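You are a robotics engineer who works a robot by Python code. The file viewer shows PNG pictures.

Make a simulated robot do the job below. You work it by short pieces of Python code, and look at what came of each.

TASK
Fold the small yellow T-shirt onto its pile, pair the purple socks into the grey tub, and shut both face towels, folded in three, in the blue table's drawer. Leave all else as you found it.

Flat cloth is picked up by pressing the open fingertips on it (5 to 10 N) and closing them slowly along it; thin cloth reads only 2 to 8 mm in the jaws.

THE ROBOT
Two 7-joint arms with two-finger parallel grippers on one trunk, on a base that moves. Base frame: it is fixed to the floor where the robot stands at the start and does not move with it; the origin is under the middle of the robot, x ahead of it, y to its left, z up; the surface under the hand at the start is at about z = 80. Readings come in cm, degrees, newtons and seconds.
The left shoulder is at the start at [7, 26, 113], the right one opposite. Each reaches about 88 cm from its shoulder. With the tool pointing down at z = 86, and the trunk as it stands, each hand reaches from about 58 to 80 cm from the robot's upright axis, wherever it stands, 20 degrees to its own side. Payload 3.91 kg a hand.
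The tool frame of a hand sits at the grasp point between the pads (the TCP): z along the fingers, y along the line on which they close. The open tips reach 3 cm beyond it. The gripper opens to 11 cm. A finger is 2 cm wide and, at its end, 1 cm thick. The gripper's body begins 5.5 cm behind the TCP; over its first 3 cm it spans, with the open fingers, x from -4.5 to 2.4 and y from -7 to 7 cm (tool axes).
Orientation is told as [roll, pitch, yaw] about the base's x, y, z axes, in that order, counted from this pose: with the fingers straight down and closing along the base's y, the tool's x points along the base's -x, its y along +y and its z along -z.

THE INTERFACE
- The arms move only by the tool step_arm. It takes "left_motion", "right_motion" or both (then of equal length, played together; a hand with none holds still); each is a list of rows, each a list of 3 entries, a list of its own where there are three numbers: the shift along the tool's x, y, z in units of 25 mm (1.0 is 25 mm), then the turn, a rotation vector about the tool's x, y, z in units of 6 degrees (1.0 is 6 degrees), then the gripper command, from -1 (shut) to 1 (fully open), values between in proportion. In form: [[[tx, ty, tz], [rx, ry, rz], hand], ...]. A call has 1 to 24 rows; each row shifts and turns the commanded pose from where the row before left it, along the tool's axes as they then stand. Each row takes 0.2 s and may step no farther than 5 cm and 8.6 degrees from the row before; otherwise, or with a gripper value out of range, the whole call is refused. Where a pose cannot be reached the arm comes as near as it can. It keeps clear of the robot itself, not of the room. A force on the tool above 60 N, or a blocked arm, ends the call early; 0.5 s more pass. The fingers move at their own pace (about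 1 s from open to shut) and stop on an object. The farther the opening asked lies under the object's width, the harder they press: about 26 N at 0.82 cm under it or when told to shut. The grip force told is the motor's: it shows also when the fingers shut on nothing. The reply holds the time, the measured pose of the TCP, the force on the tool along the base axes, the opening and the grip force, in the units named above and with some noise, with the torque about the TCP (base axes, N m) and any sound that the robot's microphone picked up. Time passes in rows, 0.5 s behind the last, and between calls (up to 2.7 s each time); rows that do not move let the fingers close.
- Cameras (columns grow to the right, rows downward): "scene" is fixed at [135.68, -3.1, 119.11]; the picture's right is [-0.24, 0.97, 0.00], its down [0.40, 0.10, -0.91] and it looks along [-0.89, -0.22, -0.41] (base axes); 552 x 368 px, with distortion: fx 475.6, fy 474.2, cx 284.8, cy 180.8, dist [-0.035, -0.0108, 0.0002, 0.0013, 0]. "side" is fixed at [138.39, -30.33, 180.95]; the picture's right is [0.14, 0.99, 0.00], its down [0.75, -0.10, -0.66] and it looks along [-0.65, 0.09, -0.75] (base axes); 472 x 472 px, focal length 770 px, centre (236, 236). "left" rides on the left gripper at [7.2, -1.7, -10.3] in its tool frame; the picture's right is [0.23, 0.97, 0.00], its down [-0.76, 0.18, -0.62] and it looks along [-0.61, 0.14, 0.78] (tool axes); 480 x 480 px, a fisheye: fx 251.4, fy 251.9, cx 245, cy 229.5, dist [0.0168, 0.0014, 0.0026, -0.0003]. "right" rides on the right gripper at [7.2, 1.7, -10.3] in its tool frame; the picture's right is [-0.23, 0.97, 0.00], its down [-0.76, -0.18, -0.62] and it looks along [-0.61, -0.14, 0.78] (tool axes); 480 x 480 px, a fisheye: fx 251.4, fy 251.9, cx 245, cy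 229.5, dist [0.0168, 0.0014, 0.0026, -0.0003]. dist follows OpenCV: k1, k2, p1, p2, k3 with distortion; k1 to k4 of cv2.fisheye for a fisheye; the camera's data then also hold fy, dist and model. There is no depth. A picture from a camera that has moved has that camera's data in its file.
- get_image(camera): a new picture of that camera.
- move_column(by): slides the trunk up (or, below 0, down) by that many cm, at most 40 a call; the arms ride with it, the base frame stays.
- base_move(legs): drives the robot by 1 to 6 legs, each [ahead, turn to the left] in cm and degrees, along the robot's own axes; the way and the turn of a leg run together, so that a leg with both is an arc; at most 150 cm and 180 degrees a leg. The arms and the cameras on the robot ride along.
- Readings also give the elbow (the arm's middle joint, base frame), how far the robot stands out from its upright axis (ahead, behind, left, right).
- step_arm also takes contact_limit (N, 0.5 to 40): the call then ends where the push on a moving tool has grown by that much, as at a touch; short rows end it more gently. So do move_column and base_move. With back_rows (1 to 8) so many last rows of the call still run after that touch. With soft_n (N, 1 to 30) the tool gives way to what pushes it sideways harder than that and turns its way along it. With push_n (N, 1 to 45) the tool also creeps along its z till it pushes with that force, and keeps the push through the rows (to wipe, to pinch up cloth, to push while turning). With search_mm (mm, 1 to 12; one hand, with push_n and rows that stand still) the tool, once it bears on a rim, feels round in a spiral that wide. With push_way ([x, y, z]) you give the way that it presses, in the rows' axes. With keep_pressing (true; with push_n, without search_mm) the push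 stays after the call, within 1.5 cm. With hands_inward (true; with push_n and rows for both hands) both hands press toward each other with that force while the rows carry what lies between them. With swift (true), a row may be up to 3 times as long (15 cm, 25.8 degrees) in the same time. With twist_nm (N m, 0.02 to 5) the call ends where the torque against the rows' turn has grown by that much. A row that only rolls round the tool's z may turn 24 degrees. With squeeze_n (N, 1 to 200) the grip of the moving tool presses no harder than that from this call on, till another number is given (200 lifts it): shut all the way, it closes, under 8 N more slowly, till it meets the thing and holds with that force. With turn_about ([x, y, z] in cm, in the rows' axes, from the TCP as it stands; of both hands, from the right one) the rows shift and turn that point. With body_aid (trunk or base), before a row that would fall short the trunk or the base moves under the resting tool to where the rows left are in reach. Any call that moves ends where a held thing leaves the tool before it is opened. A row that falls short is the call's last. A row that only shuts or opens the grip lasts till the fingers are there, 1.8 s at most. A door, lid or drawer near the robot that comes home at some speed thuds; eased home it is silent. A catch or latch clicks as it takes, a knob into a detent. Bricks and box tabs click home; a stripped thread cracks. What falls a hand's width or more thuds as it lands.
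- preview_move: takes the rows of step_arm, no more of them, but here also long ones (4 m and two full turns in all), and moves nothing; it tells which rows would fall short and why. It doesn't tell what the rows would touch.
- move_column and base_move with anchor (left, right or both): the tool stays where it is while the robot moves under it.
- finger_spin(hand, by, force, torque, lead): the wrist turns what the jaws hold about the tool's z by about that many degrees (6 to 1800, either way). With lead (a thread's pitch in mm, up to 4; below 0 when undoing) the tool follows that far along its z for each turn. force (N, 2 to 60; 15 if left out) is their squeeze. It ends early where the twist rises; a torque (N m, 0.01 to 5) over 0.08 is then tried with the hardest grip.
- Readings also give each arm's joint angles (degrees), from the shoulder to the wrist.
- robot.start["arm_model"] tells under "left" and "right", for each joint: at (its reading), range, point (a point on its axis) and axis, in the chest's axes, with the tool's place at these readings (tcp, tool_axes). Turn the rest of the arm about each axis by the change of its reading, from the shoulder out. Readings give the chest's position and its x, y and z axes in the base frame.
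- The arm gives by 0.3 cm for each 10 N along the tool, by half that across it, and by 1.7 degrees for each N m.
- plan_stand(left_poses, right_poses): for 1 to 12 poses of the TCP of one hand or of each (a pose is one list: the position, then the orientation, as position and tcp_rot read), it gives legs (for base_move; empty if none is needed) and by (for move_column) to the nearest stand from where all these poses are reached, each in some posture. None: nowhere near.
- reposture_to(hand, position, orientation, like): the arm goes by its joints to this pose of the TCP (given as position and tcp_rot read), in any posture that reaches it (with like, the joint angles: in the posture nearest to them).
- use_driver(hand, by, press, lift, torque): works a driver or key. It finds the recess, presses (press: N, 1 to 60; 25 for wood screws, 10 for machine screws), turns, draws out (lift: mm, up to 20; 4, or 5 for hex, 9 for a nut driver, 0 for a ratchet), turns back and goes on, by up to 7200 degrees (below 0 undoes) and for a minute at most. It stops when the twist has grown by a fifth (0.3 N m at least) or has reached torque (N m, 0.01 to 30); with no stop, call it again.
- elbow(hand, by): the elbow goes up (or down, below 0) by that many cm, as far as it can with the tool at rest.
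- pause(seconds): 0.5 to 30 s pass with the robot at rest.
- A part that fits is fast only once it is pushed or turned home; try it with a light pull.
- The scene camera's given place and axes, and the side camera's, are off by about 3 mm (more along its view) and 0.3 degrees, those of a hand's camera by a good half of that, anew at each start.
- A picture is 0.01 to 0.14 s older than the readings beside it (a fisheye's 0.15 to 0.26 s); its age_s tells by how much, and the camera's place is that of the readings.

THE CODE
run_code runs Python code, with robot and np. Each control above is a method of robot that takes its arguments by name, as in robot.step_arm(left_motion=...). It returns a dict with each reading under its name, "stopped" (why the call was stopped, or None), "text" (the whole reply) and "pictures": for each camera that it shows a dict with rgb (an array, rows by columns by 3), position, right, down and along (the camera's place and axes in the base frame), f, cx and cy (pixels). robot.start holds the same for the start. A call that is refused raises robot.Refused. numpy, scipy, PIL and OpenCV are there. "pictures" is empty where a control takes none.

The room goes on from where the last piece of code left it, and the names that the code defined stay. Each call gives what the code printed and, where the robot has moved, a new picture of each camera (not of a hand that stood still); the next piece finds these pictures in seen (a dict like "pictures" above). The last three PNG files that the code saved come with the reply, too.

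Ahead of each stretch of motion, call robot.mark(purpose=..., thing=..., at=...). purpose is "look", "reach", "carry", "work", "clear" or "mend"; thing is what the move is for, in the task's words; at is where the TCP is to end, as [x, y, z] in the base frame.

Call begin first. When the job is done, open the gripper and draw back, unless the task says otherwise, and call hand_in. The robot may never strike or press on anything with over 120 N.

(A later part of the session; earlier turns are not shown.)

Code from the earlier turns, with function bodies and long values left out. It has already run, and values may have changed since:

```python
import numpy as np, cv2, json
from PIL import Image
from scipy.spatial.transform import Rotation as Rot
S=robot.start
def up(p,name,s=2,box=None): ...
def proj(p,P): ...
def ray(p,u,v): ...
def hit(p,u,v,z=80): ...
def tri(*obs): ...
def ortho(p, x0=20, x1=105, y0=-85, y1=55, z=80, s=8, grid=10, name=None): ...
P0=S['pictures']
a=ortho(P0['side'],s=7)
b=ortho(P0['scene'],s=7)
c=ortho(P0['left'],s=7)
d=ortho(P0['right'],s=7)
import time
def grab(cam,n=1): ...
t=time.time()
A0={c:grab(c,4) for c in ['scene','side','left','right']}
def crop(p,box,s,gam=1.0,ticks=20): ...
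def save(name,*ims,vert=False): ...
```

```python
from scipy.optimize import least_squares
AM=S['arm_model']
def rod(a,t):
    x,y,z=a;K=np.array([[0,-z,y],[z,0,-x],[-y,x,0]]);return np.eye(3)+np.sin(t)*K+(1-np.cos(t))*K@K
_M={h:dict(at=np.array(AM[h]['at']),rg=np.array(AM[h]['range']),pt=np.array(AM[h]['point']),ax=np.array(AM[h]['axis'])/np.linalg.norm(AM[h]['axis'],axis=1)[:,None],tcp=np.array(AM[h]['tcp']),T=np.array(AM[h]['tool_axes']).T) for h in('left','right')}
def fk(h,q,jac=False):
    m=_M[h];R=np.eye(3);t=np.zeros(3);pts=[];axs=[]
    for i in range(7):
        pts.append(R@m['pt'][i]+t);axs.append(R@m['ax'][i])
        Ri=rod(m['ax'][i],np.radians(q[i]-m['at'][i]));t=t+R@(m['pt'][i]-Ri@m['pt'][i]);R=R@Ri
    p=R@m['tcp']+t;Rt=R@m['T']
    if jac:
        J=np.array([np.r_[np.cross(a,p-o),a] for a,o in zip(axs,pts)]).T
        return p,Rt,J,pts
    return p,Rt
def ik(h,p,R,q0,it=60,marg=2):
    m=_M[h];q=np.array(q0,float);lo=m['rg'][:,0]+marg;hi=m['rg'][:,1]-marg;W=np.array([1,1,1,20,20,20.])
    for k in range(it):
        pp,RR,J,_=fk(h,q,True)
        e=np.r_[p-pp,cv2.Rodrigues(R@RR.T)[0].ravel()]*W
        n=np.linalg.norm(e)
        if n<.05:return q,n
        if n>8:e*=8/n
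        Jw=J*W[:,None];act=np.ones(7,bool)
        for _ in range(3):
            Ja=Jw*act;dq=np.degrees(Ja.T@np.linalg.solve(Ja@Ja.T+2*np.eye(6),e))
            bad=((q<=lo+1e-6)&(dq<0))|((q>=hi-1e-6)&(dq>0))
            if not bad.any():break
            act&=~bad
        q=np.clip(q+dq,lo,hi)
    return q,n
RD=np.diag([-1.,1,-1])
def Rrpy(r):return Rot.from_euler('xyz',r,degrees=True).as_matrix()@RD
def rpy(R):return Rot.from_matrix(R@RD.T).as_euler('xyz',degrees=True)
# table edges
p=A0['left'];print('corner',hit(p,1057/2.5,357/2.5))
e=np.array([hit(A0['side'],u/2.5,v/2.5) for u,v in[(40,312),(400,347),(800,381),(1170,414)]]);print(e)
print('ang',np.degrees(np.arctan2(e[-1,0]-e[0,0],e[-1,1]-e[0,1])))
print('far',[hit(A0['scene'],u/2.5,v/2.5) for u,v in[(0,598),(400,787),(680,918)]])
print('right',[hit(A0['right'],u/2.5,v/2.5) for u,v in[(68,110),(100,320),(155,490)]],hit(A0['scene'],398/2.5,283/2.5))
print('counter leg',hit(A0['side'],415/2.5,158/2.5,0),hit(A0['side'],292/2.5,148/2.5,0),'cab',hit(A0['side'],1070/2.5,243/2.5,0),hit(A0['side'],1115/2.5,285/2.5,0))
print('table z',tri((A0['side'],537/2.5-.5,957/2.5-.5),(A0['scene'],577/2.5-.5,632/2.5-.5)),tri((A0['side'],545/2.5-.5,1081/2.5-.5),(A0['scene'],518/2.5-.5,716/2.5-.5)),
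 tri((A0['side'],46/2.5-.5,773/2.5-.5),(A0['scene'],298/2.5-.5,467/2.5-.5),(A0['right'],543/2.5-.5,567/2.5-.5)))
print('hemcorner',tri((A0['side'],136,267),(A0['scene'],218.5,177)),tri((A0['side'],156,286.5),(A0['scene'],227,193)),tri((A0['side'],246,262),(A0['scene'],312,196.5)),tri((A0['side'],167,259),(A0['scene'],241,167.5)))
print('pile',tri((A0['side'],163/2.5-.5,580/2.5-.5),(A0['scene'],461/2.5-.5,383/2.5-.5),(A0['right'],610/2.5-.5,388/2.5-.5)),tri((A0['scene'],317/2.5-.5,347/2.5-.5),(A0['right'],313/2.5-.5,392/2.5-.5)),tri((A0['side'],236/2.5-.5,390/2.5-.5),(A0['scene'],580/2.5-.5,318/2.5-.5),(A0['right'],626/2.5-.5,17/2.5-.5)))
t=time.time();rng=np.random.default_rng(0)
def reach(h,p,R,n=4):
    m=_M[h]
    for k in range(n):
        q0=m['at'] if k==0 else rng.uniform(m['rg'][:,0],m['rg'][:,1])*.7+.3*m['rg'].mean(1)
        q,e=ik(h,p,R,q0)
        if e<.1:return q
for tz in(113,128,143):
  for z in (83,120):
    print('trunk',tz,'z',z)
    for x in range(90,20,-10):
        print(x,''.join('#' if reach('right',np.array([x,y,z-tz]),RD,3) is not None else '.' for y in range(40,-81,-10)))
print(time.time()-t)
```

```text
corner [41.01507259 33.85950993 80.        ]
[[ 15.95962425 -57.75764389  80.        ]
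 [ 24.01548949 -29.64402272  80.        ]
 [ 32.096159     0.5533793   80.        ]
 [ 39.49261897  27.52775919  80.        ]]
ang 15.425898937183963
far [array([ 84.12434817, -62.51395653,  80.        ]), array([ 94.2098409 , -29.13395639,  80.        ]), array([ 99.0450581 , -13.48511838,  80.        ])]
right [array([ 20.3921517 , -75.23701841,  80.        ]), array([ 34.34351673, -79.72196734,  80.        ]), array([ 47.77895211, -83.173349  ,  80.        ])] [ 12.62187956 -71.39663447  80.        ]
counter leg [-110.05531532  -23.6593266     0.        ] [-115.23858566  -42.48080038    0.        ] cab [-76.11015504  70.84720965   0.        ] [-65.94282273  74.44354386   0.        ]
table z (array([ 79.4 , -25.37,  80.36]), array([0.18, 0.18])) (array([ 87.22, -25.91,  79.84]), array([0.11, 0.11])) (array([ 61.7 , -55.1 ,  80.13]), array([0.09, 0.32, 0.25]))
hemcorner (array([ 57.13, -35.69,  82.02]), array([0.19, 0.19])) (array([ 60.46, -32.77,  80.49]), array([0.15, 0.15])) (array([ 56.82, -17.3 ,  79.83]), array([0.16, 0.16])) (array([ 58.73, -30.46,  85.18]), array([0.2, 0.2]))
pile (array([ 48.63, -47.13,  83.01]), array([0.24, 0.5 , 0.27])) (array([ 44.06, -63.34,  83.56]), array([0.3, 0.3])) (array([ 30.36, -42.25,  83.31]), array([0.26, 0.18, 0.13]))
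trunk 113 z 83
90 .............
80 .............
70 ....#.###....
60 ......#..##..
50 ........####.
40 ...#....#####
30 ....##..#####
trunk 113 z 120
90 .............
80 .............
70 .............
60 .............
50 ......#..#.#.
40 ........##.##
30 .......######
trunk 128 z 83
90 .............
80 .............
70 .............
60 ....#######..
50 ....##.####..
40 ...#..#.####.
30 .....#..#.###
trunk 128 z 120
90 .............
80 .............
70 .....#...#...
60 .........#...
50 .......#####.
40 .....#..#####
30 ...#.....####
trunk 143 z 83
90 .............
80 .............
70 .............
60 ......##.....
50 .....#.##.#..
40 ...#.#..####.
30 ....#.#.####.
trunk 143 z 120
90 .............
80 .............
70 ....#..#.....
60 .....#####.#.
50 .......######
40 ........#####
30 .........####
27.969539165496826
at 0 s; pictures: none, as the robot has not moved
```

```python
def zero_model(h):
    m=_M[h];p,R,J,pts=fk(h,np.zeros(7),True);return p,R,J[3:].T,np.array(pts)
ZM={h:zero_model(h) for h in _M}
for h in ZM: print(h,np.round(ZM[h][0],1),np.round(ZM[h][1],2),np.round(ZM[h][2],2),np.round(ZM[h][3],1),sep='\n')
def _sub1(k,a,b):
    a=a-np.sum(a*k,-1,keepdims=True)*k;b=b-np.sum(b*k,-1,keepdims=True)*k
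    return np.arctan2(np.sum(np.cross(a,b)*k,-1),np.sum(a*b,-1))
def rodN(a,t):
    x,y,z=a;K=np.array([[0,-z,y],[z,0,-x],[-y,x,0]]);return np.eye(3)+np.sin(t)[:,None,None]*K+(1-np.cos(t))[:,None,None]*(K@K)
def dec3(R,a1,a2,a3):
    # R=R1 R2 R3 ; returns two solution sets (N,3)
    v=R@a3;c=v@a1
    A=a1@a3-(a1@a2)*(a2@a3);B=a1@np.cross(a2,a3);C=(a1@a2)*(a2@a3)
    ph=np.arctan2(B,A);d=np.arccos(np.clip((c-C)/np.hypot(A,B),-1,1));out=[]
    for s in(1,-1):
        t2=ph+s*d;R2=rodN(a2,t2);t1=_sub1(a1,R2@a3,v);R3=np.transpose(rodN(a1,t1)@R2,(0,2,1))@R
        t3=_sub1(a3,np.broadcast_to(a2,v.shape),R3@a2)
        out.append((np.degrees(np.stack([t1,t2,t3],1))+180)%360-180)
    return out
_q4={}
for h in ZM:
    p0,R0,ax,pt=ZM[h];t=np.radians(np.linspace(2,144,600));w=(rodN(ax[3],t)@(pt[5]-pt[3]))+pt[3]-pt[1];d=np.linalg.norm(w,axis=1);i=d.argmax();_q4[h]=(d[i:][::-1],t[i:][::-1]);print(d.max(),d.min())
PSI=np.radians(np.arange(-180,180,4.))
def ikall(h,p,R,marg=0):
    p0,R0,ax,pt=ZM[h];rg=_M[h]['rg'];Rt=R@R0.T;W=p+Rt@(pt[5]-p0)-pt[1];d=np.linalg.norm(W);dd,tt=_q4[h]
    if d>dd[-1] or d<dd[0]:return np.zeros((0,7)),np.zeros(0)
    t4=np.interp(d,dd,tt);R4=rod(ax[3],t4);w=R4@(pt[5]-pt[3])+pt[3]-pt[1];n=W/d;w/=np.linalg.norm(w)
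    k=np.cross(w,n);Ra=rod(k/np.linalg.norm(k),np.arctan2(np.linalg.norm(k),w@n))
    Rs=rodN(n,PSI)@Ra;Rw=np.transpose(Rs@R4,(0,2,1))@Rt
    Q=np.vstack([np.c_[a,np.full(len(a),np.degrees(t4)),b] for a in dec3(Rs,*ax[:3]) for b in dec3(Rw,*ax[4:])])
    mg=np.minimum(Q-rg[:,0],rg[:,1]-Q).min(1);ok=mg>marg
    return Q[ok],mg[ok]
p,R=fk('right',_M['right']['at']);Q,mg=ikall('right',p,R);print(len(Q),Q[np.abs(Q-_M['right']['at']).sum(1).argmin()])
def rmap(h,tz,z,R):
    print(h,'trunk',tz,'z',z,rpy(R).round(),' y from 40 to -70 step 5')
    for x in range(85,20,-5):
        s=''
        for y in range(40,-71,-5):
            Q,mg=ikall(h,np.array([x,y,z-tz]),R);s+=('.' if len(Q)==0 else str(min(9,int(mg.max()/4))))+('|' if y==0 else '')
        print(x,s)
for tz in(113,125,138):
    for z in (83,115): rmap('right',tz,z,RD)
```

```text
left
[  7.   26.  -87.8]
[[-1. -0.  0.]
 [-0.  1. -0.]
 [-0. -0. -1.]]
[[ 0. -1.  0.]
 [ 1. -0.  0.]
 [-0.  0.  1.]
 [ 0. -1.  0.]
 [ 1.  0.  0.]
 [ 0. -1.  0.]
 [-0.  0.  1.]]
[[  7.   18.8   0. ]
 [  7.   26.   -0. ]
 [  7.   26.  -11.4]
 [ 10.1  26.  -37.8]
 [  7.   26.  -61. ]
 [  7.   26.  -68.8]
 [  7.   26.  -74.3]]
right
[  7.  -26.  -87.8]
[[-1.  0. -0.]
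 [ 0.  1. -0.]
 [ 0. -0. -1.]]
[[ 0. -1.  0.]
 [-1.  0. -0.]
 [-0. -0. -1.]
 [-0. -1.  0.]
 [-1.  0.  0.]
 [-0. -1.  0.]
 [-0. -0. -1.]]
[[  7.  -18.8   0. ]
 [  7.  -26.    0. ]
 [  7.  -26.  -11.4]
 [ 10.1 -26.  -37.8]
 [  7.  -26.  -61. ]
 [  7.  -26.  -68.8]
 [  7.  -26.  -74.3]]
69.07994046634347 27.947207271673193
69.08885070010686 27.941449537063626
19 [-14.8208375  129.22419425   4.98414474 114.06588272 -61.14624513
  28.73593441 128.62052396]
right trunk 113 z 83 [0. 0. 0.]  y from 40 to -70 step 5
85 .........|..............
80 .........|..............
75 .........|....43........
70 ........1|4555554444....
65 .......24|555555555444..
60 .....0233|3445555554544.
55 .....1111|22345554454444
50 ....00010|00123555444444
45 .....0121|10.12444444444
40 ....01233|21..1333567887
35 ....02344|321..112356899
30 ....01244|21.....0135799
25 .....0232|0.......013589
right trunk 113 z 115 [0. 0. 0.]  y from 40 to -70 step 5
85 .........|..............
80 .........|..............
75 .........|..............
70 .........|........0.....
65 .........|11111111100...
60 .......22|3322112233210.
55 ......233|33322112333321
50 .....1111|12332112222222
45 ....00221|10122222222333
40 .....1333|21.12222233444
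35 ....02343|210.1333334444
30 ....12455|431.0122234555
25 ....02464|3100.001134666
right trunk 125 z 83 [0. 0. 0.]  y from 40 to -70 step 5
85 .........|..............
80 .........|..............
75 .........|..............
70 .........|.3566665......
65 ........3|56666666664...
60 ......134|556666667676..
55 .....0333|34456677677762
50 .....1111|22345666777777
45 ....00110|01234666677777
40 .....0121|10013567777787
35 ....01232|21.02445677888
30 ....01344|320.1223467999
25 ....01234|3210.012346899
right trunk 125 z 115 [0. 0. 0.]  y from 40 to -70 step 5
85 .........|..............
80 .........|..............
75 .........|...111........
70 ........0|2222222221....
65 .......23|433333233331..
60 ......233|3343332233333.
55 .....1111|12333333344443
50 ....00121|00123334444444
45 .....1232|10.02344455555
40 ....02344|310.0334555555
35 ....02455|321..012346666
30 ....02353|20.....0134677
25 .....1342|0........13578
right trunk 138 z 83 [0. 0. 0.]  y from 40 to -70 step 5
85 .........|..............
80 .........|..............
75 .........|..............
70 .........|..............
65 .........|...5664.......
60 .........|5677888896....
55 .......25|677888889993..
50 ......245|5667889999996.
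45 .....0344|45568889999996
40 .....2334|44567899999999
35 ....02344|43457899999999
30 ....01343|33457778999999
25 ....02343|34446667899999
right trunk 138 z 115 [0. 0. 0.]  y from 40 to -70 step 5
85 .........|..............
80 .........|..............
75 .........|..33334.......
70 ........2|4444444443....
65 ......034|454444444443..
60 .....0223|33455444333333
55 .....1111|11234443333332
50 ....00111|00123443455543
45 .....1222|10.02335677776
40 ....02333|210.0233567788
35 ....02345|3210.001246878
30 ....01343|10......124678
25 .....0231|0........13578
at 0 s; pictures: none, as the robot has not moved
```

```python
Q7=np.radians(np.arange(-171,172,3.));Q6=np.radians(np.arange(-115,116,5.))
_pre={}
for h in ZM:
    p0,R0,ax,pt=ZM[h];_pre[h]=(rodN(ax[6],Q7),rodN(ax[5],Q6))
def ikall(h,p,R,marg=0):
    p0,R0,ax,pt=ZM[h];rg=_M[h]['rg'];Rt=R@R0.T;R7,R6=_pre[h]
    s7=Rt.T@(pt[1]-p)+p0                      # shoulder in link7 zero coords
    s6=R7@(s7-pt[6])+pt[6]                    # in link6
    s5=np.einsum('jab,ib->ija',R6,s6-pt[5])+pt[5]-pt[4]
    L=np.linalg.norm(pt[3]-pt[1]);E=pt[3]-pt[4]
    f=np.hypot(s5[...,0]-E[0],np.hypot(s5[...,1],s5[...,2])-E[2])-L
    i,j=np.nonzero(f[:,:-1]*f[:,1:]<0)
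    if len(i)==0:return np.zeros((0,7)),np.zeros(0)
    t6=Q6[j]+(Q6[j+1]-Q6[j])*f[i,j]/(f[i,j]-f[i,j+1]);t7=Q7[i];Rr6=rodN(ax[5],t6)
    s=np.einsum('nab,nb->na',Rr6,s6[i]-pt[5])+pt[5]-pt[4]
    t5=_sub1(ax[4],s,np.broadcast_to([0,0,1.],s.shape));R5=rodN(ax[4],t5)
    s4=np.einsum('nab,nb->na',R5,s)-E
    t4=_sub1(ax[3],s4,np.broadcast_to(pt[1]-pt[3],s.shape))
    Rs=Rt@np.transpose(rodN(ax[3],t4)@R5@Rr6@R7[i],(0,2,1))
    Q=np.vstack([np.c_[a,np.degrees(np.c_[t4,t5,t6,t7])] for a in dec3(Rs,*ax[:3])])
    mg=np.minimum(Q-rg[:,0],rg[:,1]-Q).min(1);ok=mg>marg
    return Q[ok],mg[ok]
for h in ZM:
    p,R=fk(h,_M[h]['at']);Q,mg=ikall(h,p,R);print(len(Q),Q[np.abs(Q-_M[h]['at']).sum(1).argmin()].round(1),_M[h]['at'],Q[mg.argmax()].round())
for tz in(113,125,138):
    for z in (83,115): rmap('right',tz,z,RD)
```

```text
7 [ 144.7   -1.6 -129.5  104.9  -36.5   43.6 -162. ] [ 145.58   -2.23 -131.13  104.99  -34.12   43.92 -161.2 ] [ 148.   -4. -135.  105.  -28.   45. -159.]
8 [-20.  139.6  11.2 112.2 -54.6  35.5 138. ] [-21.33 136.28  16.46 111.67 -60.72  34.34 136.65] [-24. 132.  25. 111. -70.  32. 135.]
right trunk 113 z 83 [0. 0. 0.]  y from 40 to -70 step 5
85 .........|..............
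80 .........|..............
75 .........|....42........
70 ........0|2343334445....
65 .......01|345544444345..
60 .......03|3344444444435.
55 ......011|11234544444334
50 ......011|10012444433333
45 ......122|210.0132234433
40 ......134|4210..12345654
35 ......124|4.......357888
30 ......012|.........35788
25 .......0.|..........3688
right trunk 113 z 115 [0. 0. 0.]  y from 40 to -70 step 5
85 .........|..............
80 .........|..............
75 .........|..............
70 .........|.0.....0......
65 .........|..........0...
60 ........0|122111221000..
55 .......02|33332233333121
50 ......011|11122211112221
45 ......123|21.12111123444
40 .....0233|321.0201234444
35 .....0244|4310..01244444
30 .....1355|43......235554
25 .....1345|2........35555
right trunk 125 z 83 [0. 0. 0.]  y from 40 to -70 step 5
85 .........|..............
80 .........|..............
75 .........|..............
70 .........|.2456775......
65 ........1|34555555774...
60 .......02|455666665567..
55 .......13|3344565656667.
50 ......011|11234555666667
45 ......111|10012466666666
40 .....0012|210.1345555566
35 .....0123|421..145455566
30 ......023|44.....3346666
25 .......01|0........46899
right trunk 125 z 115 [0. 0. 0.]  y from 40 to -70 step 5
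85 .........|..............
80 .........|..............
75 .........|...222........
70 ........0|000..0.001....
65 .........|132222332001..
60 .......02|3343323333310.
55 .......11|11124332122121
50 ......022|10.11212223332
45 ......133|210.0122334444
40 .....0244|43.....1445666
35 .....0245|2........46777
30 .....0232|..........5777
25 .....012.|..........3577
right trunk 138 z 83 [0. 0. 0.]  y from 40 to -70 step 5
85 .........|..............
80 .........|..............
75 .........|..............
70 .........|..............
65 .........|...5564.......
60 .........|3467789995....
55 .......12|467777888993..
50 ......024|5566788888896.
45 ......134|44456788899996
40 .....0124|44446788999999
35 .....0234|43334788999999
30 .....1343|33444688999999
25 ....02343|34444667899999
right trunk 138 z 115 [0. 0. 0.]  y from 40 to -70 step 5
85 .........|..............
80 .........|..............
75 .........|..34444.......
70 ........0|2222222333....
65 .......01|344444344333..
60 .......03|33345434333333
55 ......011|11123343222223
50 ......011|10.01332333432
45 ......123|210..023455655
40 .....0134|432....3446666
35 ......124|3........46777
30 ......023|..........4688
25 .......1.|...........579
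at 0 s; pictures: none, as the robot has not moved
```

```python
from scipy.interpolate import PchipInterpolator
TH=-15.4
TB=Rot.from_euler('z',TH,degrees=True).as_matrix()   # table frame -> base frame
def B(p):return TB@np.asarray(p,float)
def T(p):return TB.T@np.asarray(p,float)
def tp(p):
    q=dict(p)
    for k in('position','right','down','along'):q[k]=T(p[k])
    return q
def G(c,n=1):return tp(grab(c,n))
def ori(yaw=0,tilt=0,toward=0):
    # tool turned by yaw about z, then leaned by tilt so that the fingers point toward heading `toward` (table frame)
    a=np.radians(toward);ax=np.array([np.sin(a),-np.cos(a),0])
    return rod(ax,np.radians(tilt))@rod([0,0,1],np.radians(yaw))@RD
ST={'r':S};GR={'left':1.,'right':1.}
def pose(h):
    r=ST['r'];return T(r[h+'_position']),TB.T@Rrpy(r[h+'_tcp_rot'])
def tip(h):
    p,R=pose(h);return p+3*R[:,2]
def at_tip(t,R):return np.asarray(t,float)-3*R[:,2]
def gcmd(o):return float(np.clip(o/5.5-1,-1,1))
def show(r=None,hands=('left','right')):
    r=r or ST['r']
    for h in hands:
        p,R=pose(h);print(h,'tcp',p.round(1),'tip',tip(h).round(1),'z',R[:,2].round(2),'y',R[:,1].round(2),'open',r[h+'_opening'],'F',T(r[h+'_wrist_force']).round(1),'q',r[h+'_joint angles'])
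    b=r['robot x, y, heading'];print('t',r['clock'],'base',T([b[0],b[1],0])[:2].round(1),round(b[2]-TH,1),'chest z',r['chest position'][2],'stopped:',r['stopped'])
    ks=set(k for k in S)
    for l in r['text'].split('\n'):
        if l.split(':')[0] not in ks:print('  >',l)
def upd(r):
    ST['r']=r;return r
def mark(purpose,thing,at):robot.mark(purpose=purpose,thing=thing,at=[float(x) for x in B(at)])
def ang(A,Bm):return np.degrees(np.linalg.norm(Rot.from_matrix(A.T@Bm).as_rotvec()))
def plan(L=None,R=None,v=3.5,w=7.,start=None,ease=1.5,minseg=1.):
    W={}
    for h,wp in(('left',L),('right',R)):
        if wp is None:continue
        p,Rm=(start or {}).get(h) or pose(h);g=GR[h];l=[(p,Rm,g)]
        for x in wp:
            x=tuple(x)+(None,)*(3-len(x))
            p=p if x[0] is None else np.asarray(x[0],float);Rm=Rm if x[1] is None else x[1];g=g if x[2] is None else gcmd(x[2]);l.append((p,Rm,g))
        W[h]=l
    n=len(next(iter(W.values())));assert all(len(l)==n for l in W.values())
    seg=[max([minseg]+[max(np.linalg.norm(l[i+1][0]-l[i][0])/v,ang(l[i][1],l[i+1][1])/w) for l in W.values()]) for i in range(n-1)]
    s=np.r_[0,np.cumsum(seg)];N=int(np.ceil(s[-1]+ease))
    while True:
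        tt=np.linspace(0,N,N*20+1);sp=np.minimum(1,np.minimum(tt,N-tt)/max(ease,1e-6)+.02);c=np.cumsum(sp);c=(c-c[0])/(c[-1]-c[0]);sk=c[::20]*s[-1]
        out={};ok=True
        for h,l in W.items():
            P=PchipInterpolator(s,np.array([x[0] for x in l]))(sk);Rs=[];gs=np.interp(sk,s,[x[2] for x in l])
            for x in sk:
                i=min(np.searchsorted(s,x,'right')-1,n-2);f=(x-s[i])/(s[i+1]-s[i])
                Rs.append(l[i][1]@Rot.from_rotvec(f*Rot.from_matrix(l[i][1].T@l[i+1][1]).as_rotvec()).as_matrix())
            rows=[]
            for k in range(N):
                d=Rs[k].T@(P[k+1]-P[k]);rv=np.degrees(Rot.from_matrix(Rs[k].T@Rs[k+1]).as_rotvec())
                if np.linalg.norm(d)>max(4.9,v*1.3 if v>5 else 0) or np.linalg.norm(rv)>max(8.5,w*1.2 if w>9 else 0):ok=False
                rows.append([[float(x) for x in d/2.5],[float(x) for x in rv/6],float(gs[k+1])])
            out[h+'_motion']=rows
        if ok:return out
        N+=1
def prev(m):
    n=len(next(iter(m.values())))
    if n>24:
        k=int(np.ceil(n/24));m2={}
        for key,rows in m.items():
            o=[]
            for i in range(0,n,k):
                d=np.zeros(3);Rm=np.eye(3)
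                for r in rows[i:i+k]:d+=Rm@np.array(r[0]);Rm=Rm@Rot.from_rotvec(np.radians(6*np.array(r[1]))).as_matrix()
                o.append([d.tolist(),(np.degrees(Rot.from_matrix(Rm).as_rotvec())/6).tolist(),r[2]])
            m2[key]=o
        m=m2
    r=robot.preview_move(**m);return n,r['text']
def run(m,**kw):
    n=len(next(iter(m.values())));k=int(np.ceil(n/24));sz=int(np.ceil(n/k))
    for i in range(0,n,sz):
        mm={key:rows[i:i+sz] for key,rows in m.items()}
        r=upd(robot.step_arm(**mm,**kw))
        for key,rows in mm.items():GR[key.split('_')[0]]=rows[-1][2]
        if r['stopped']:print('STOPPED',r['stopped']);break
    return r
def move(L=None,R=None,v=3.5,w=7.,ease=1.5,minseg=1.,**kw):return run(plan(L,R,v,w,ease=ease,minseg=minseg),**kw)
show()
print('corner T',T([57.13,-35.69,82.02]),T([58.73,-30.46,85.18]),T([60.46,-32.77,80.49]))
print(prev(plan(R=[(T([55,-35,95]),ori(0),5)])))
print(prev(plan(R=[([90,-35,85],ori(0),5)])))
def tmap(p,name=None,s=9,z=80,box=(25,102,-72,48),grid=10):return ortho(p,box[0],box[1],box[2],box[3],z,s,grid,name)
AT={c:tp(p) for c,p in A0.items()}
save('a.png',tmap(AT['side']),tmap(AT['right'],z=83.3),vert=True)
```

```text
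left tcp [ 43.2  15.1 106.7] tip [ 43.2  15.1 103.7] z [ 0.  0. -1.] y [-0.26  0.96  0.  ] open 11.0 F [0. 0. 0.] q [145.6, -2.2, -131.1, 105.0, -34.1, 43.9, -161.2]
right tcp [ 54.2 -32.7 104.9] tip [ 54.2 -32.7 101.9] z [ 0.  0. -1.] y [-0.27  0.96  0.  ] open 11.0 F [0. 0. 0.] q [-21.3, 136.3, 16.5, 111.7, -60.7, 34.3, 136.6]
t 0.0 base [-0.1 -0.1] 15.3 chest z 112.98 stopped: None
corner T [ 64.55646828 -19.23734399  82.02      ] [ 64.71016243 -13.77023523  85.18      ] [ 66.99148211 -15.53788353  80.49      ]
(7, 'every row is in reach')
(14, 'right hand would fall short: row 8, 9, 10, 11, 12, 13, 14 (row 8: joint 1, 2 at its end (1 is at the shoulder); short by 1.2 cm and 0.0 degrees; no clear posture reaches the last pose from here; it does with the base 20.0 cm ahead and 0.0 to the left; with body_aid the robot looks for a place from which the rows are in reach)')
at 0 s; pictures: scene, side, a.png
```

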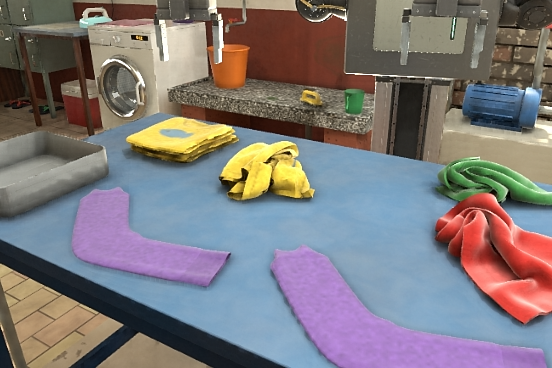

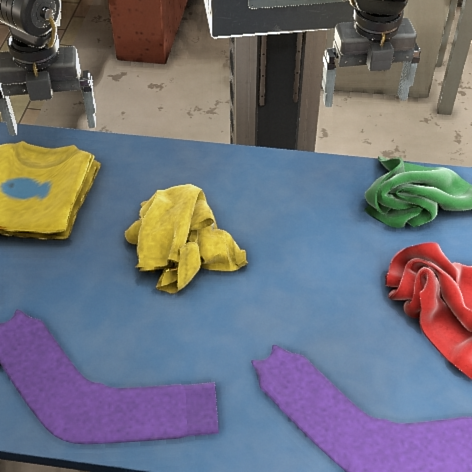

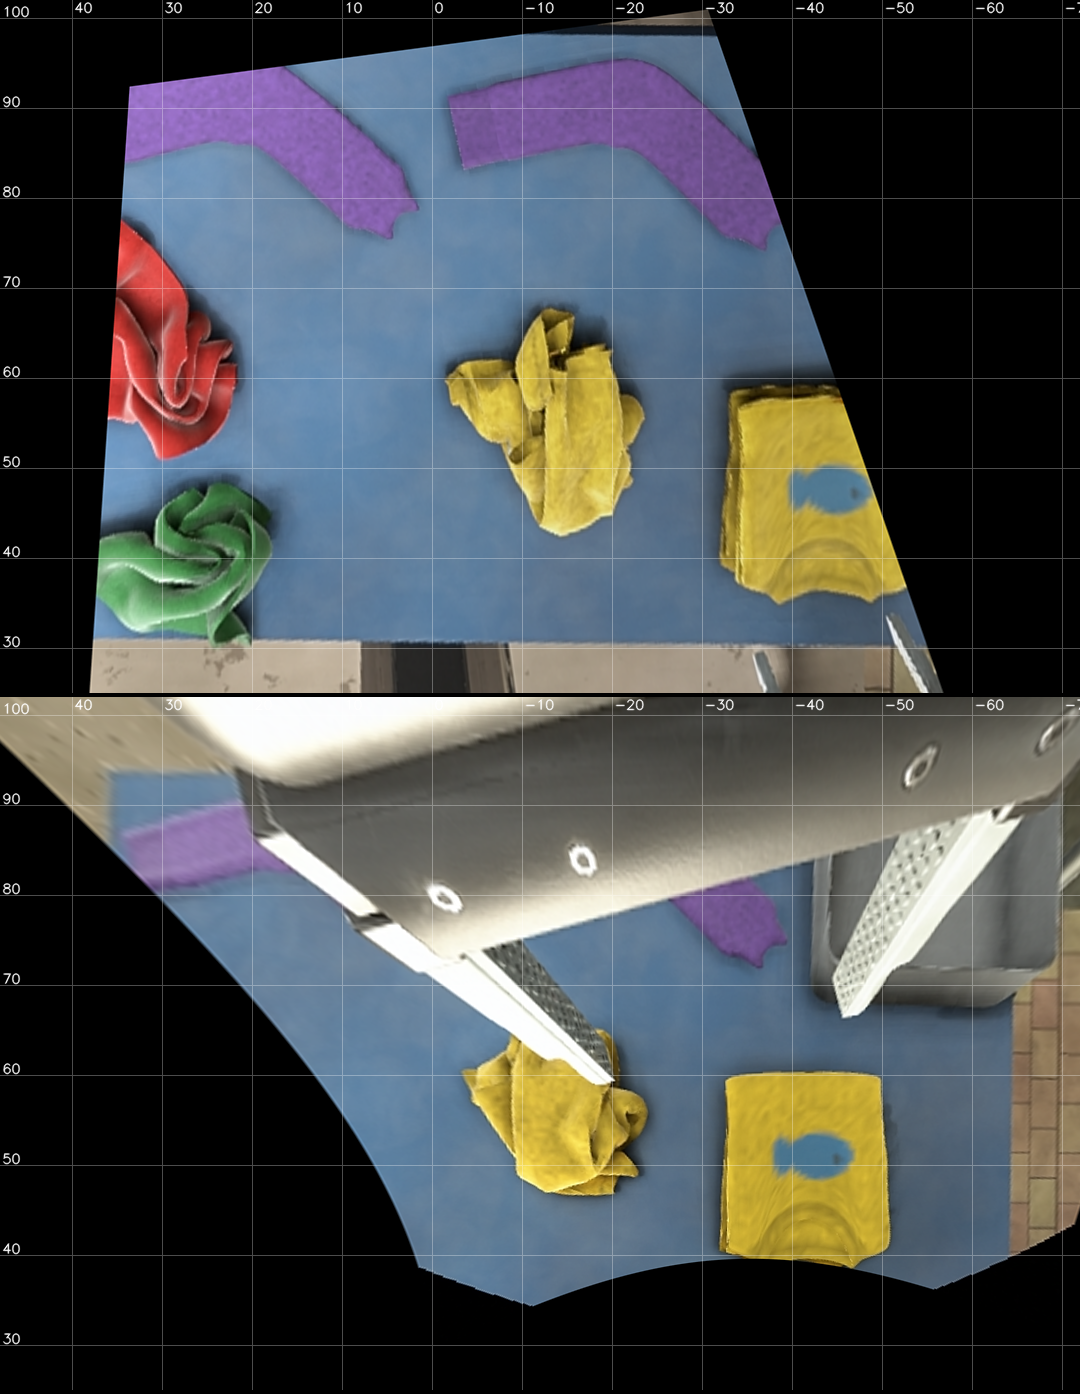

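```python
def sols(h,tipp,R,chest=None,hd=None,n=4,pr=True):
    r=ST['r']
    c=T(r['chest position']) if chest is None else np.array(chest,float)
    hd=r['robot x, y, heading'][2]-TH if hd is None else hd
    Rb=rod([0,0,1],np.radians(hd));p=Rb.T@(at_tip(tipp,R)-c);Q,mg=ikall(h,p,Rb.T@R)
    if pr:
        print(h,tipp,rpy(R).round(),'n',len(Q));used=[]
        for i in np.argsort(-mg):
            if all(np.abs(Q[i]-Q[j]).max()>45 for j in used):
                used.append(i);print('   ',Q[i].round().astype(int),'mg',int(mg[i]),'elbow',(Rb@fk(h,Q[i],True)[3][3]+c).round())
                if len(used)>=n:break
    return Q,mg
for tz in(128,136):
    c=[0,0,tz];print('---',tz)
    sols('right',[63.5,-18.5,80],ori(45),c,0)
    sols('right',[58,-10,135],ori(45,60,10),c,0)
    sols('right',[58,-10,135],ori(90,60,10),c,0)
    sols('right',[62,-19,122],ori(90,30),c,0)
    sols('right',[34,-19,80],ori(90,30),c,0)
    sols('left',[62,9,122],ori(-90,30),c,0)
    sols('left',[34,9,80],ori(-90,30),c,0)
    sols('left',[58,-6,105],ori(-90,80,-70),c,0)
```

```text
--- 128
right [63.5, -18.5, 80] [ 0.  0. 45.] n 95
    [  81    6 -123   47  -58   15   93] mg 23 elbow [ 44. -28. 121.]
    [ 46  -2   3  46 -61 -93  15] mg 21 elbow [ 36. -25. 104.]
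    [ 40  -6 -14  56  35 -98 -66] mg 17 elbow [ 34. -21. 101.]
    [ 39  -5  -3  60 -13 -99 -27] mg 16 elbow [ 33. -23. 100.]
right [58, -10, 135] [-45. -45.  64.] n 2
    [ 144   20 -109  121  -65  -16  147] mg 18 elbow [ 29. -36. 157.]
right [58, -10, 135] [-60.  -9.  95.] n 2
    [ 144   20 -109  121  -65  -16  102] mg 18 elbow [ 29. -36. 157.]
right [62, -19, 122] [-30.   0.  90.] n 5
    [ 133   23 -119  103  -65    7   78] mg 19 elbow [ 34. -38. 151.]
right [34, -19, 80] [-30.   0.  90.] n 0
left [62, 9, 122] [ 30.   0. -90.] n 7
    [ 134    8 -120   96  -61   10   87] mg 22 elbow [ 35.  29. 153.]
left [34, 9, 80] [ 30.   0. -90.] n 9
    [  28   26  -88  126   -5 -100    3] mg 15 elbow [24. 40. 97.]
    [  53   18 -128  126   43 -101   -6] mg 14 elbow [ 35.  35. 104.]
    [   3   15  -46  126  -56 -102   12] mg 13 elbow [11. 33. 91.]
left [58, -6, 105] [  63.  -68. -134.] n 20
    [ 45  23 -51  99 -32  -6  33] mg 44 elbow [ 34.  39. 104.]
    [ 71  30 -98 100   5  -3  51] mg 43 elbow [ 39.  42. 117.]
    [ 30  -6   0  93 -79 -25  12] mg 5 elbow [29. 22. 97.]
--- 136
right [63.5, -18.5, 80] [ 0.  0. 45.] n 52
    [ 49   2 -18  27 -45 -69   9] mg 24 elbow [ 38. -26. 114.]
    [ 40  -5  -6  42   2 -83 -39] mg 17 elbow [ 33. -22. 109.]
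    [  68   -5 -135   17  -51   30   87] mg 11 elbow [ 41. -20. 120.]
    [  68   -9  129   17   51   30 -162] mg 10 elbow [ 41. -22. 120.]
right [58, -10, 135] [-45. -45.  64.] n 1
    [ 141   15 -120  128  -59  -28  156] mg 15 elbow [ 31. -33. 164.]
right [58, -10, 135] [-60.  -9.  95.] n 1
    [ 141   15 -120  128  -59  -28  111] mg 15 elbow [ 31. -33. 164.]
right [62, -19, 122] [-30.   0.  90.] n 4
    [ 124   24 -120  107  -62   -4   81] mg 22 elbow [ 37. -39. 155.]
right [34, -19, 80] [-30.   0.  90.] n 85
    [ -9  24 -56 117  56 -66 -87] mg 26 elbow [  3. -39. 101.]
    [  37   34 -123  117   61  -77  -33] mg 23 elbow [ 26. -45. 109.]
    [  57   26 -127  118  -39  -79   72] mg 19 elbow [ 35. -41. 115.]
    [  53   32 -131  119    7  -79   27] mg 16 elbow [ 32. -44. 115.]
left [62, 9, 122] [ 30.   0. -90.] n 6
    [ 124    9 -119  100  -61   -1   90] mg 22 elbow [ 39.  29. 156.]
left [34, 9, 80] [ 30.   0. -90.] n 46
    [  37   24 -107  113    0  -88   15] mg 27 elbow [ 28.  39. 107.]
    [ 31  22 -90 111 -45 -88  45] mg 26 elbow [ 26.  38. 105.]
    [  41   20 -123  111   46  -88  -15] mg 24 elbow [ 30.  36. 107.]
    [ -16   -3  -44  109   67  -55 -120] mg 16 elbow [-1. 22. 99.]
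left [58, -6, 105] [  63.  -68. -134.] n 26
    [ 57  28 -88  91   0   4  39] mg 50 elbow [ 36.  41. 117.]
    [ 33  16 -38  89 -41  -3  15] mg 38 elbow [ 29.  35. 106.]
    [  81   18 -138   89   41   -3   63] mg 9 elbow [ 43.  35. 128.]
    [ 26 -13  12  81 -82 -29  -9] mg 2 elbow [ 26.  18. 104.]
at 0 s; pictures: none, as the robot has not moved
```

```python
Q7=np.radians(np.arange(-171,172,3.));Q6=np.radians(np.arange(-114,115,3.))
for h in ZM:
    p0,R0,ax,pt=ZM[h];_pre[h]=(rodN(ax[6],Q7),rodN(ax[5],Q6))
def ikall(h,p,R,marg=0):
    p0,R0,ax,pt=ZM[h];rg=_M[h]['rg'];Rt=R@R0.T;R7,R6=_pre[h]
    s7=Rt.T@(pt[1]-p)+p0;s6=R7@(s7-pt[6])+pt[6]
    s5=np.einsum('jab,ib->ija',R6,s6-pt[5])+pt[5]-pt[4]
    L=np.linalg.norm(pt[3]-pt[1]);E=pt[3]-pt[4]
    f=np.hypot(s5[...,0]-E[0],np.hypot(s5[...,1],s5[...,2])-E[2])-L
    i,j=np.nonzero(f[:,:-1]*f[:,1:]<0);t6=Q6[j]+(Q6[j+1]-Q6[j])*f[i,j]/(f[i,j]-f[i,j+1]);t7=Q7[i]
    i,j=np.nonzero(f[:-1]*f[1:]<0);t7=np.r_[t7,Q7[i]+(Q7[i+1]-Q7[i])*f[i,j]/(f[i,j]-f[i+1,j])];t6=np.r_[t6,Q6[j]]
    if len(t6)==0:return np.zeros((0,7)),np.zeros(0)
    Rr6=rodN(ax[5],t6);Rr7=rodN(ax[6],t7)
    s=np.einsum('nab,nb->na',Rr6,Rr7@(s7-pt[6])+pt[6]-pt[5])+pt[5]-pt[4]
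    t5=_sub1(ax[4],s,np.broadcast_to([0,0,1.],s.shape));R5=rodN(ax[4],t5)
    s4=np.einsum('nab,nb->na',R5,s)-E
    t4=_sub1(ax[3],s4,np.broadcast_to(pt[1]-pt[3],s.shape))
    Rs=Rt@np.transpose(rodN(ax[3],t4)@R5@Rr6@Rr7,(0,2,1))
    Q=np.vstack([np.c_[a,np.degrees(np.c_[t4,t5,t6,t7])] for a in dec3(Rs,*ax[:3])])
    mg=np.minimum(Q-rg[:,0],rg[:,1]-Q).min(1);ok=mg>marg
    return Q[ok],mg[ok]
for tz in(134,):
    c=[0,0,tz];print('---',tz)
    sols('right',[63.5,-18.5,80],ori(45),c,0,n=6)
    sols('right',[63.5,-18.5,90],ori(45),c,0,n=6)
    sols('right',[63.5,-15,110],ori(45,30),c,0,n=6)
    sols('right',[62,-10,135],ori(45,60,10),c,0,n=6)
    sols('right',[66,-10,135],ori(45,80,10),c,0,n=6)
    sols('right',[68,-19,122],ori(90,50),c,0,n=6)
    sols('right',[34,-19,80],ori(90,30),c,0,n=6)
    sols('left',[68,9,122],ori(-90,50),c,0,n=6)
    sols('left',[34,9,80],ori(-90,30),c,0,n=6)
```

```text
--- 134
right [63.5, -18.5, 80] [ 0.  0. 45.] n 122
    [ 51   3 -20  29 -55 -69  19] mg 25 elbow [ 38. -27. 112.]
    [  72   -1 -125   27  -56   20   84] mg 22 elbow [ 42. -23. 120.]
    [ 39  -4  -5  48 -12 -87 -27] mg 19 elbow [ 33. -23. 107.]
    [ 42  -9  -5  42  34 -83 -69] mg 13 elbow [ 34. -20. 108.]
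    [  69  -11  112   18   61   17 -150] mg 11 elbow [ 42. -21. 119.]
    [  61  -14   40   11   62  -42 -108] mg 8 elbow [ 41. -19. 118.]
right [63.5, -18.5, 90] [ 0.  0. 45.] n 85
    [  86    9 -122   55  -60   15   96] mg 23 elbow [ 45. -29. 130.]
    [  49   -5   15   47  -73 -105   22] mg 9 elbow [ 37. -23. 111.]
    [  49   -6  -25   47   74 -105  -97] mg 9 elbow [ 37. -21. 111.]
    [  39   -5   -5   66   -2 -106  -36] mg 9 elbow [ 33. -23. 107.]
    [ 72  10 -77  40 -83 -19  72] mg 1 elbow [ 43. -29. 123.]
right [63.5, -15, 110] [-22. -21.  49.] n 12
    [ 110   18 -119  102  -60  -15  127] mg 23 elbow [ 42. -35. 145.]
right [62, -10, 135] [-45. -45.  64.] n 7
    [ 138   18 -117  119  -59  -25  144] mg 25 elbow [ 33. -35. 160.]
right [66, -10, 135] [-73. -54.  86.] n 40
    [ 126   20 -116  119  -58  -56  141] mg 24 elbow [ 37. -36. 155.]
    [ 63  14 -55 119  58 -89 -39] mg 24 elbow [ 41. -33. 118.]
    [ 49   2 -20 121 -19 -88   0] mg 23 elbow [ 38. -26. 111.]
    [ 50 -11   1 119 -67 -90  24] mg 11 elbow [ 38. -19. 113.]
right [68, -19, 122] [-50.   0.  90.] n 35
    [ 122   24 -123  108  -55  -27   80] mg 23 elbow [ 38. -39. 152.]
    [  46    2  -14  110    3 -106  -78] mg 9 elbow [ 36. -26. 110.]
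    [  47  -13   10  109  -44 -108  -59] mg 7 elbow [ 36. -18. 111.]
    [  56   16  -43  108   54 -109  -99] mg 5 elbow [ 39. -34. 115.]
right [34, -19, 80] [-30.   0.  90.] n 64
    [ -16   14  -43  121   61  -65 -108] mg 22 elbow [ -1. -33.  98.]
    [  44   33 -103  121  -61  -82   72] mg 22 elbow [ 30. -44. 110.]
    [  50   36 -120  122  -12  -82   36] mg 21 elbow [ 31. -46. 112.]
    [  53   33 -135  122   34  -82    3] mg 12 elbow [ 32. -45. 112.]
    [  50   26 -144  120   81  -82  -33] mg 2 elbow [ 32. -41. 110.]
    [  66    2 -146  120  -83  -72  144] mg 0 elbow [ 41. -25. 116.]
left [68, 9, 122] [ 50.   0. -90.] n 43
    [ 121    9 -121  101  -60  -24   91] mg 23 elbow [ 40.  29. 152.]
    [  51   -1  -29  104   -1 -106  -60] mg 9 elbow [ 38.  24. 112.]
    [  60    8  -53  102   46 -108  -83] mg 7 elbow [ 41.  29. 117.]
    [  49  -13   -7  102  -46 -108  -38] mg 7 elbow [ 37.  17. 112.]
left [34, 9, 80] [ 30.   0. -90.] n 40
    [  36   25 -103  116    0  -91   12] mg 24 elbow [ 27.  39. 105.]
    [ 25  23 -80 115 -45 -92  36] mg 23 elbow [ 23.  38. 102.]
    [  44   19 -125  115   45  -92  -12] mg 21 elbow [ 31.  36. 107.]
    [ -19  -10  -39  113   69  -53 -132] mg 13 elbow [-3. 18. 98.]
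    [  68  -16 -146  112  -82  -58  150] mg 1 elbow [ 39.  14. 118.]
at 0 s; pictures: none, as the robot has not moved
```

```python
def repost(h,tipp,R,like=None):
    kw=dict(hand=h,position=[float(x) for x in B(at_tip(tipp,R))],orientation=[float(x) for x in rpy(TB@R)])
    if like is not None:kw['like']=[float(x) for x in like]
    return upd(robot.reposture_to(**kw))
mark('reach','small yellow T-shirt',[63.7,-18.6,83])
upd(robot.base_move(legs=[[0,-15.3]]));show()
upd(robot.move_column(by=20));show()
Q,mg=sols('right',[63.5,-18.5,90],ori(45))
qt=Q[mg.argmax()];q0=np.array(ST['r']['right_joint angles']);c=T(ST['r']['chest position'])
for f in np.linspace(0,1,9):
    p,R,J,pts=fk('right',q0+(qt-q0)*f,True);print((p+c).round(),(pts[3]+c).round(),R[:,2].round(1))
```

```text
left tcp [ 45.7   3.2 106.6] tip [ 45.7   3.2 103.6] z [ 0. -0. -1.] y [-0.  1. -0.] open 11.0 F [-0.   0.1  0.1] q [145.5, -2.3, -131.1, 105.0, -34.1, 43.9, -161.2]
right tcp [ 43.7 -45.8 104.9] tip [ 43.7 -45.8 101.9] z [ 0.  0. -1.] y [-0.  1.  0.] open 11.0 F [-0.2  0.3 -0.2] q [-21.4, 136.3, 16.4, 111.6, -60.7, 34.3, 136.6]
t 1.5 base [-0.5 -0.2] 0.3 chest z 112.97 stopped: None
left tcp [ 45.7   3.2 126.5] tip [ 45.7   3.2 123.5] z [-0. -0. -1.] y [-0.  1.  0.] open 11.0 F [-0.   0.1  0. ] q [145.4, -2.3, -131.2, 105.1, -34.1, 43.7, -161.1]
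right tcp [ 43.7 -45.9 124.8] tip [ 43.7 -45.9 121.8] z [-0.  0. -1.] y [-0.  1.  0.] open 11.0 F [-0.4 -0.   0.3] q [-21.4, 136.2, 16.4, 111.7, -60.6, 34.2, 136.7]
t 4.5 base [-0.5 -0.2] 0.4 chest z 133.01 stopped: None
right [63.5, -18.5, 90] [ 0.  0. 45.] n 78
    [  88   10 -122   57  -60   15   97] mg 23 elbow [ 45. -30. 130.]
    [  39   -5   -5   68   -2 -108  -36] mg 7 elbow [ 33. -22. 106.]
    [  42   -2  -21   63   43 -109  -69] mg 6 elbow [ 35. -23. 107.]
    [  42   -8   12   62  -47 -109   -3] mg 6 elbow [ 35. -21. 107.]
[ 44. -46. 125.] [ 20. -52. 158.] [ 0.  0. -1.]
[ 41. -56. 121.] [ 13. -59. 152.] [ 0.1  0.2 -1. ]
[ 38. -60. 112.] [  9. -63. 142.] [ 0.2  0.3 -0.9]
[ 38. -57. 101.] [ 10. -64. 131.] [ 0.2  0.5 -0.9]
[ 41. -48.  92.] [ 16. -62. 123.] [ 0.1  0.6 -0.8]
[ 45. -37.  87.] [ 24. -56. 118.] [-0.   0.6 -0.8]
[ 49. -28.  85.] [ 34. -49. 118.] [-0.2  0.5 -0.8]
[ 55. -22.  87.] [ 41. -40. 122.] [-0.2  0.3 -0.9]
[ 63. -19.  93.] [ 45. -30. 130.] [ 0.  0. -1.]
at 4 s; pictures: scene, right, left, side
```

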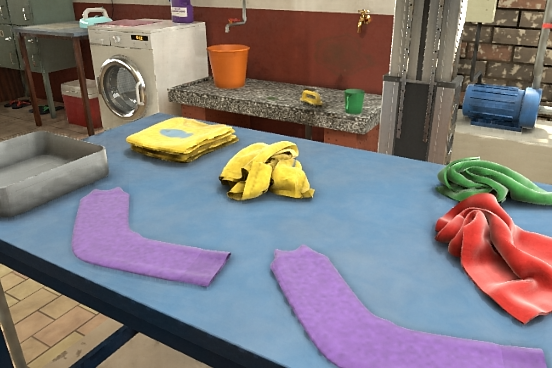

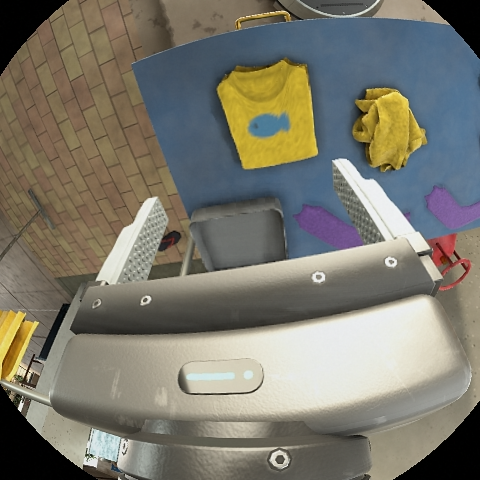

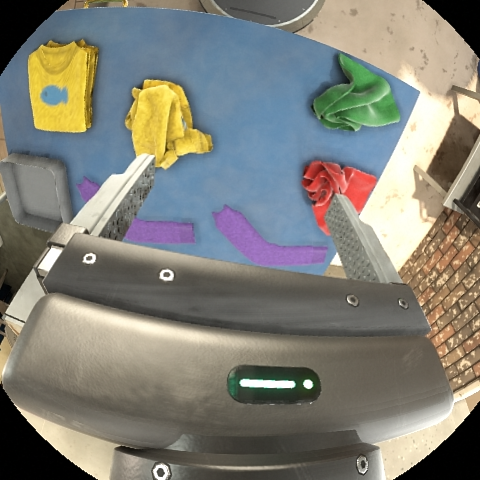

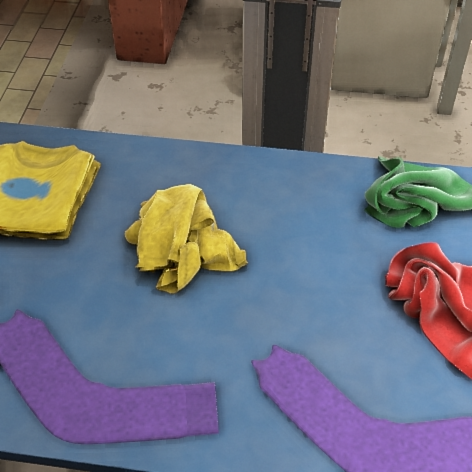

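```python
H1={c:G(c,2) for c in('left','right')}
tgt=[62.5,-19.5,98]
Q,mg=sols('right',tgt,ori(45));qt=Q[mg.argmax()]
print([ (fk('right',q0+(qt-q0)*f)[0]+c).round().tolist() for f in np.linspace(0,1,9)])
repost('right',tgt,ori(45),qt);show()
save('a.png',crop(H1['right'],(120,0,400,280),4))
p=G('right',3);H2=p
save('b.png',crop(p,(100,20,380,280),4,1.2))
```

```text
right [62.5, -19.5, 98] [ 0.  0. 45.] n 21
    [  98   14 -124   71  -62   18  104] mg 22 elbow [ 44. -33. 137.]
    [106 -21 147  75  43  26 168] mg 0 elbow [ 42. -14. 141.]
[[44.0, -46.0, 125.0], [40.0, -55.0, 122.0], [38.0, -58.0, 114.0], [39.0, -55.0, 104.0], [42.0, -46.0, 97.0], [47.0, -35.0, 93.0], [51.0, -26.0, 93.0], [56.0, -21.0, 95.0], [62.0, -20.0, 101.0]]
left tcp [ 45.7   3.2 126.6] tip [ 45.7   3.2 123.6] z [ 0.  0. -1.] y [-0.  1.  0.] open 11.0 F [-0.1 -0.1 -0.3] q [145.5, -2.3, -131.2, 105.0, -34.1, 43.9, -161.2]
right tcp [ 62.5 -19.5 101. ] tip [ 62.5 -19.5  98. ] z [ 0. -0. -1.] y [-0.71  0.71 -0.  ] open 11.0 F [-0.2 -0.1 -0.1] q [97.1, 14.2, -120.8, 69.1, -64.9, 16.3, 101.8]
t 9.4 base [-0.5 -0.2] 0.4 chest z 133.0 stopped: None
at 9 s; pictures: scene, right, side, a.png, b.png
```

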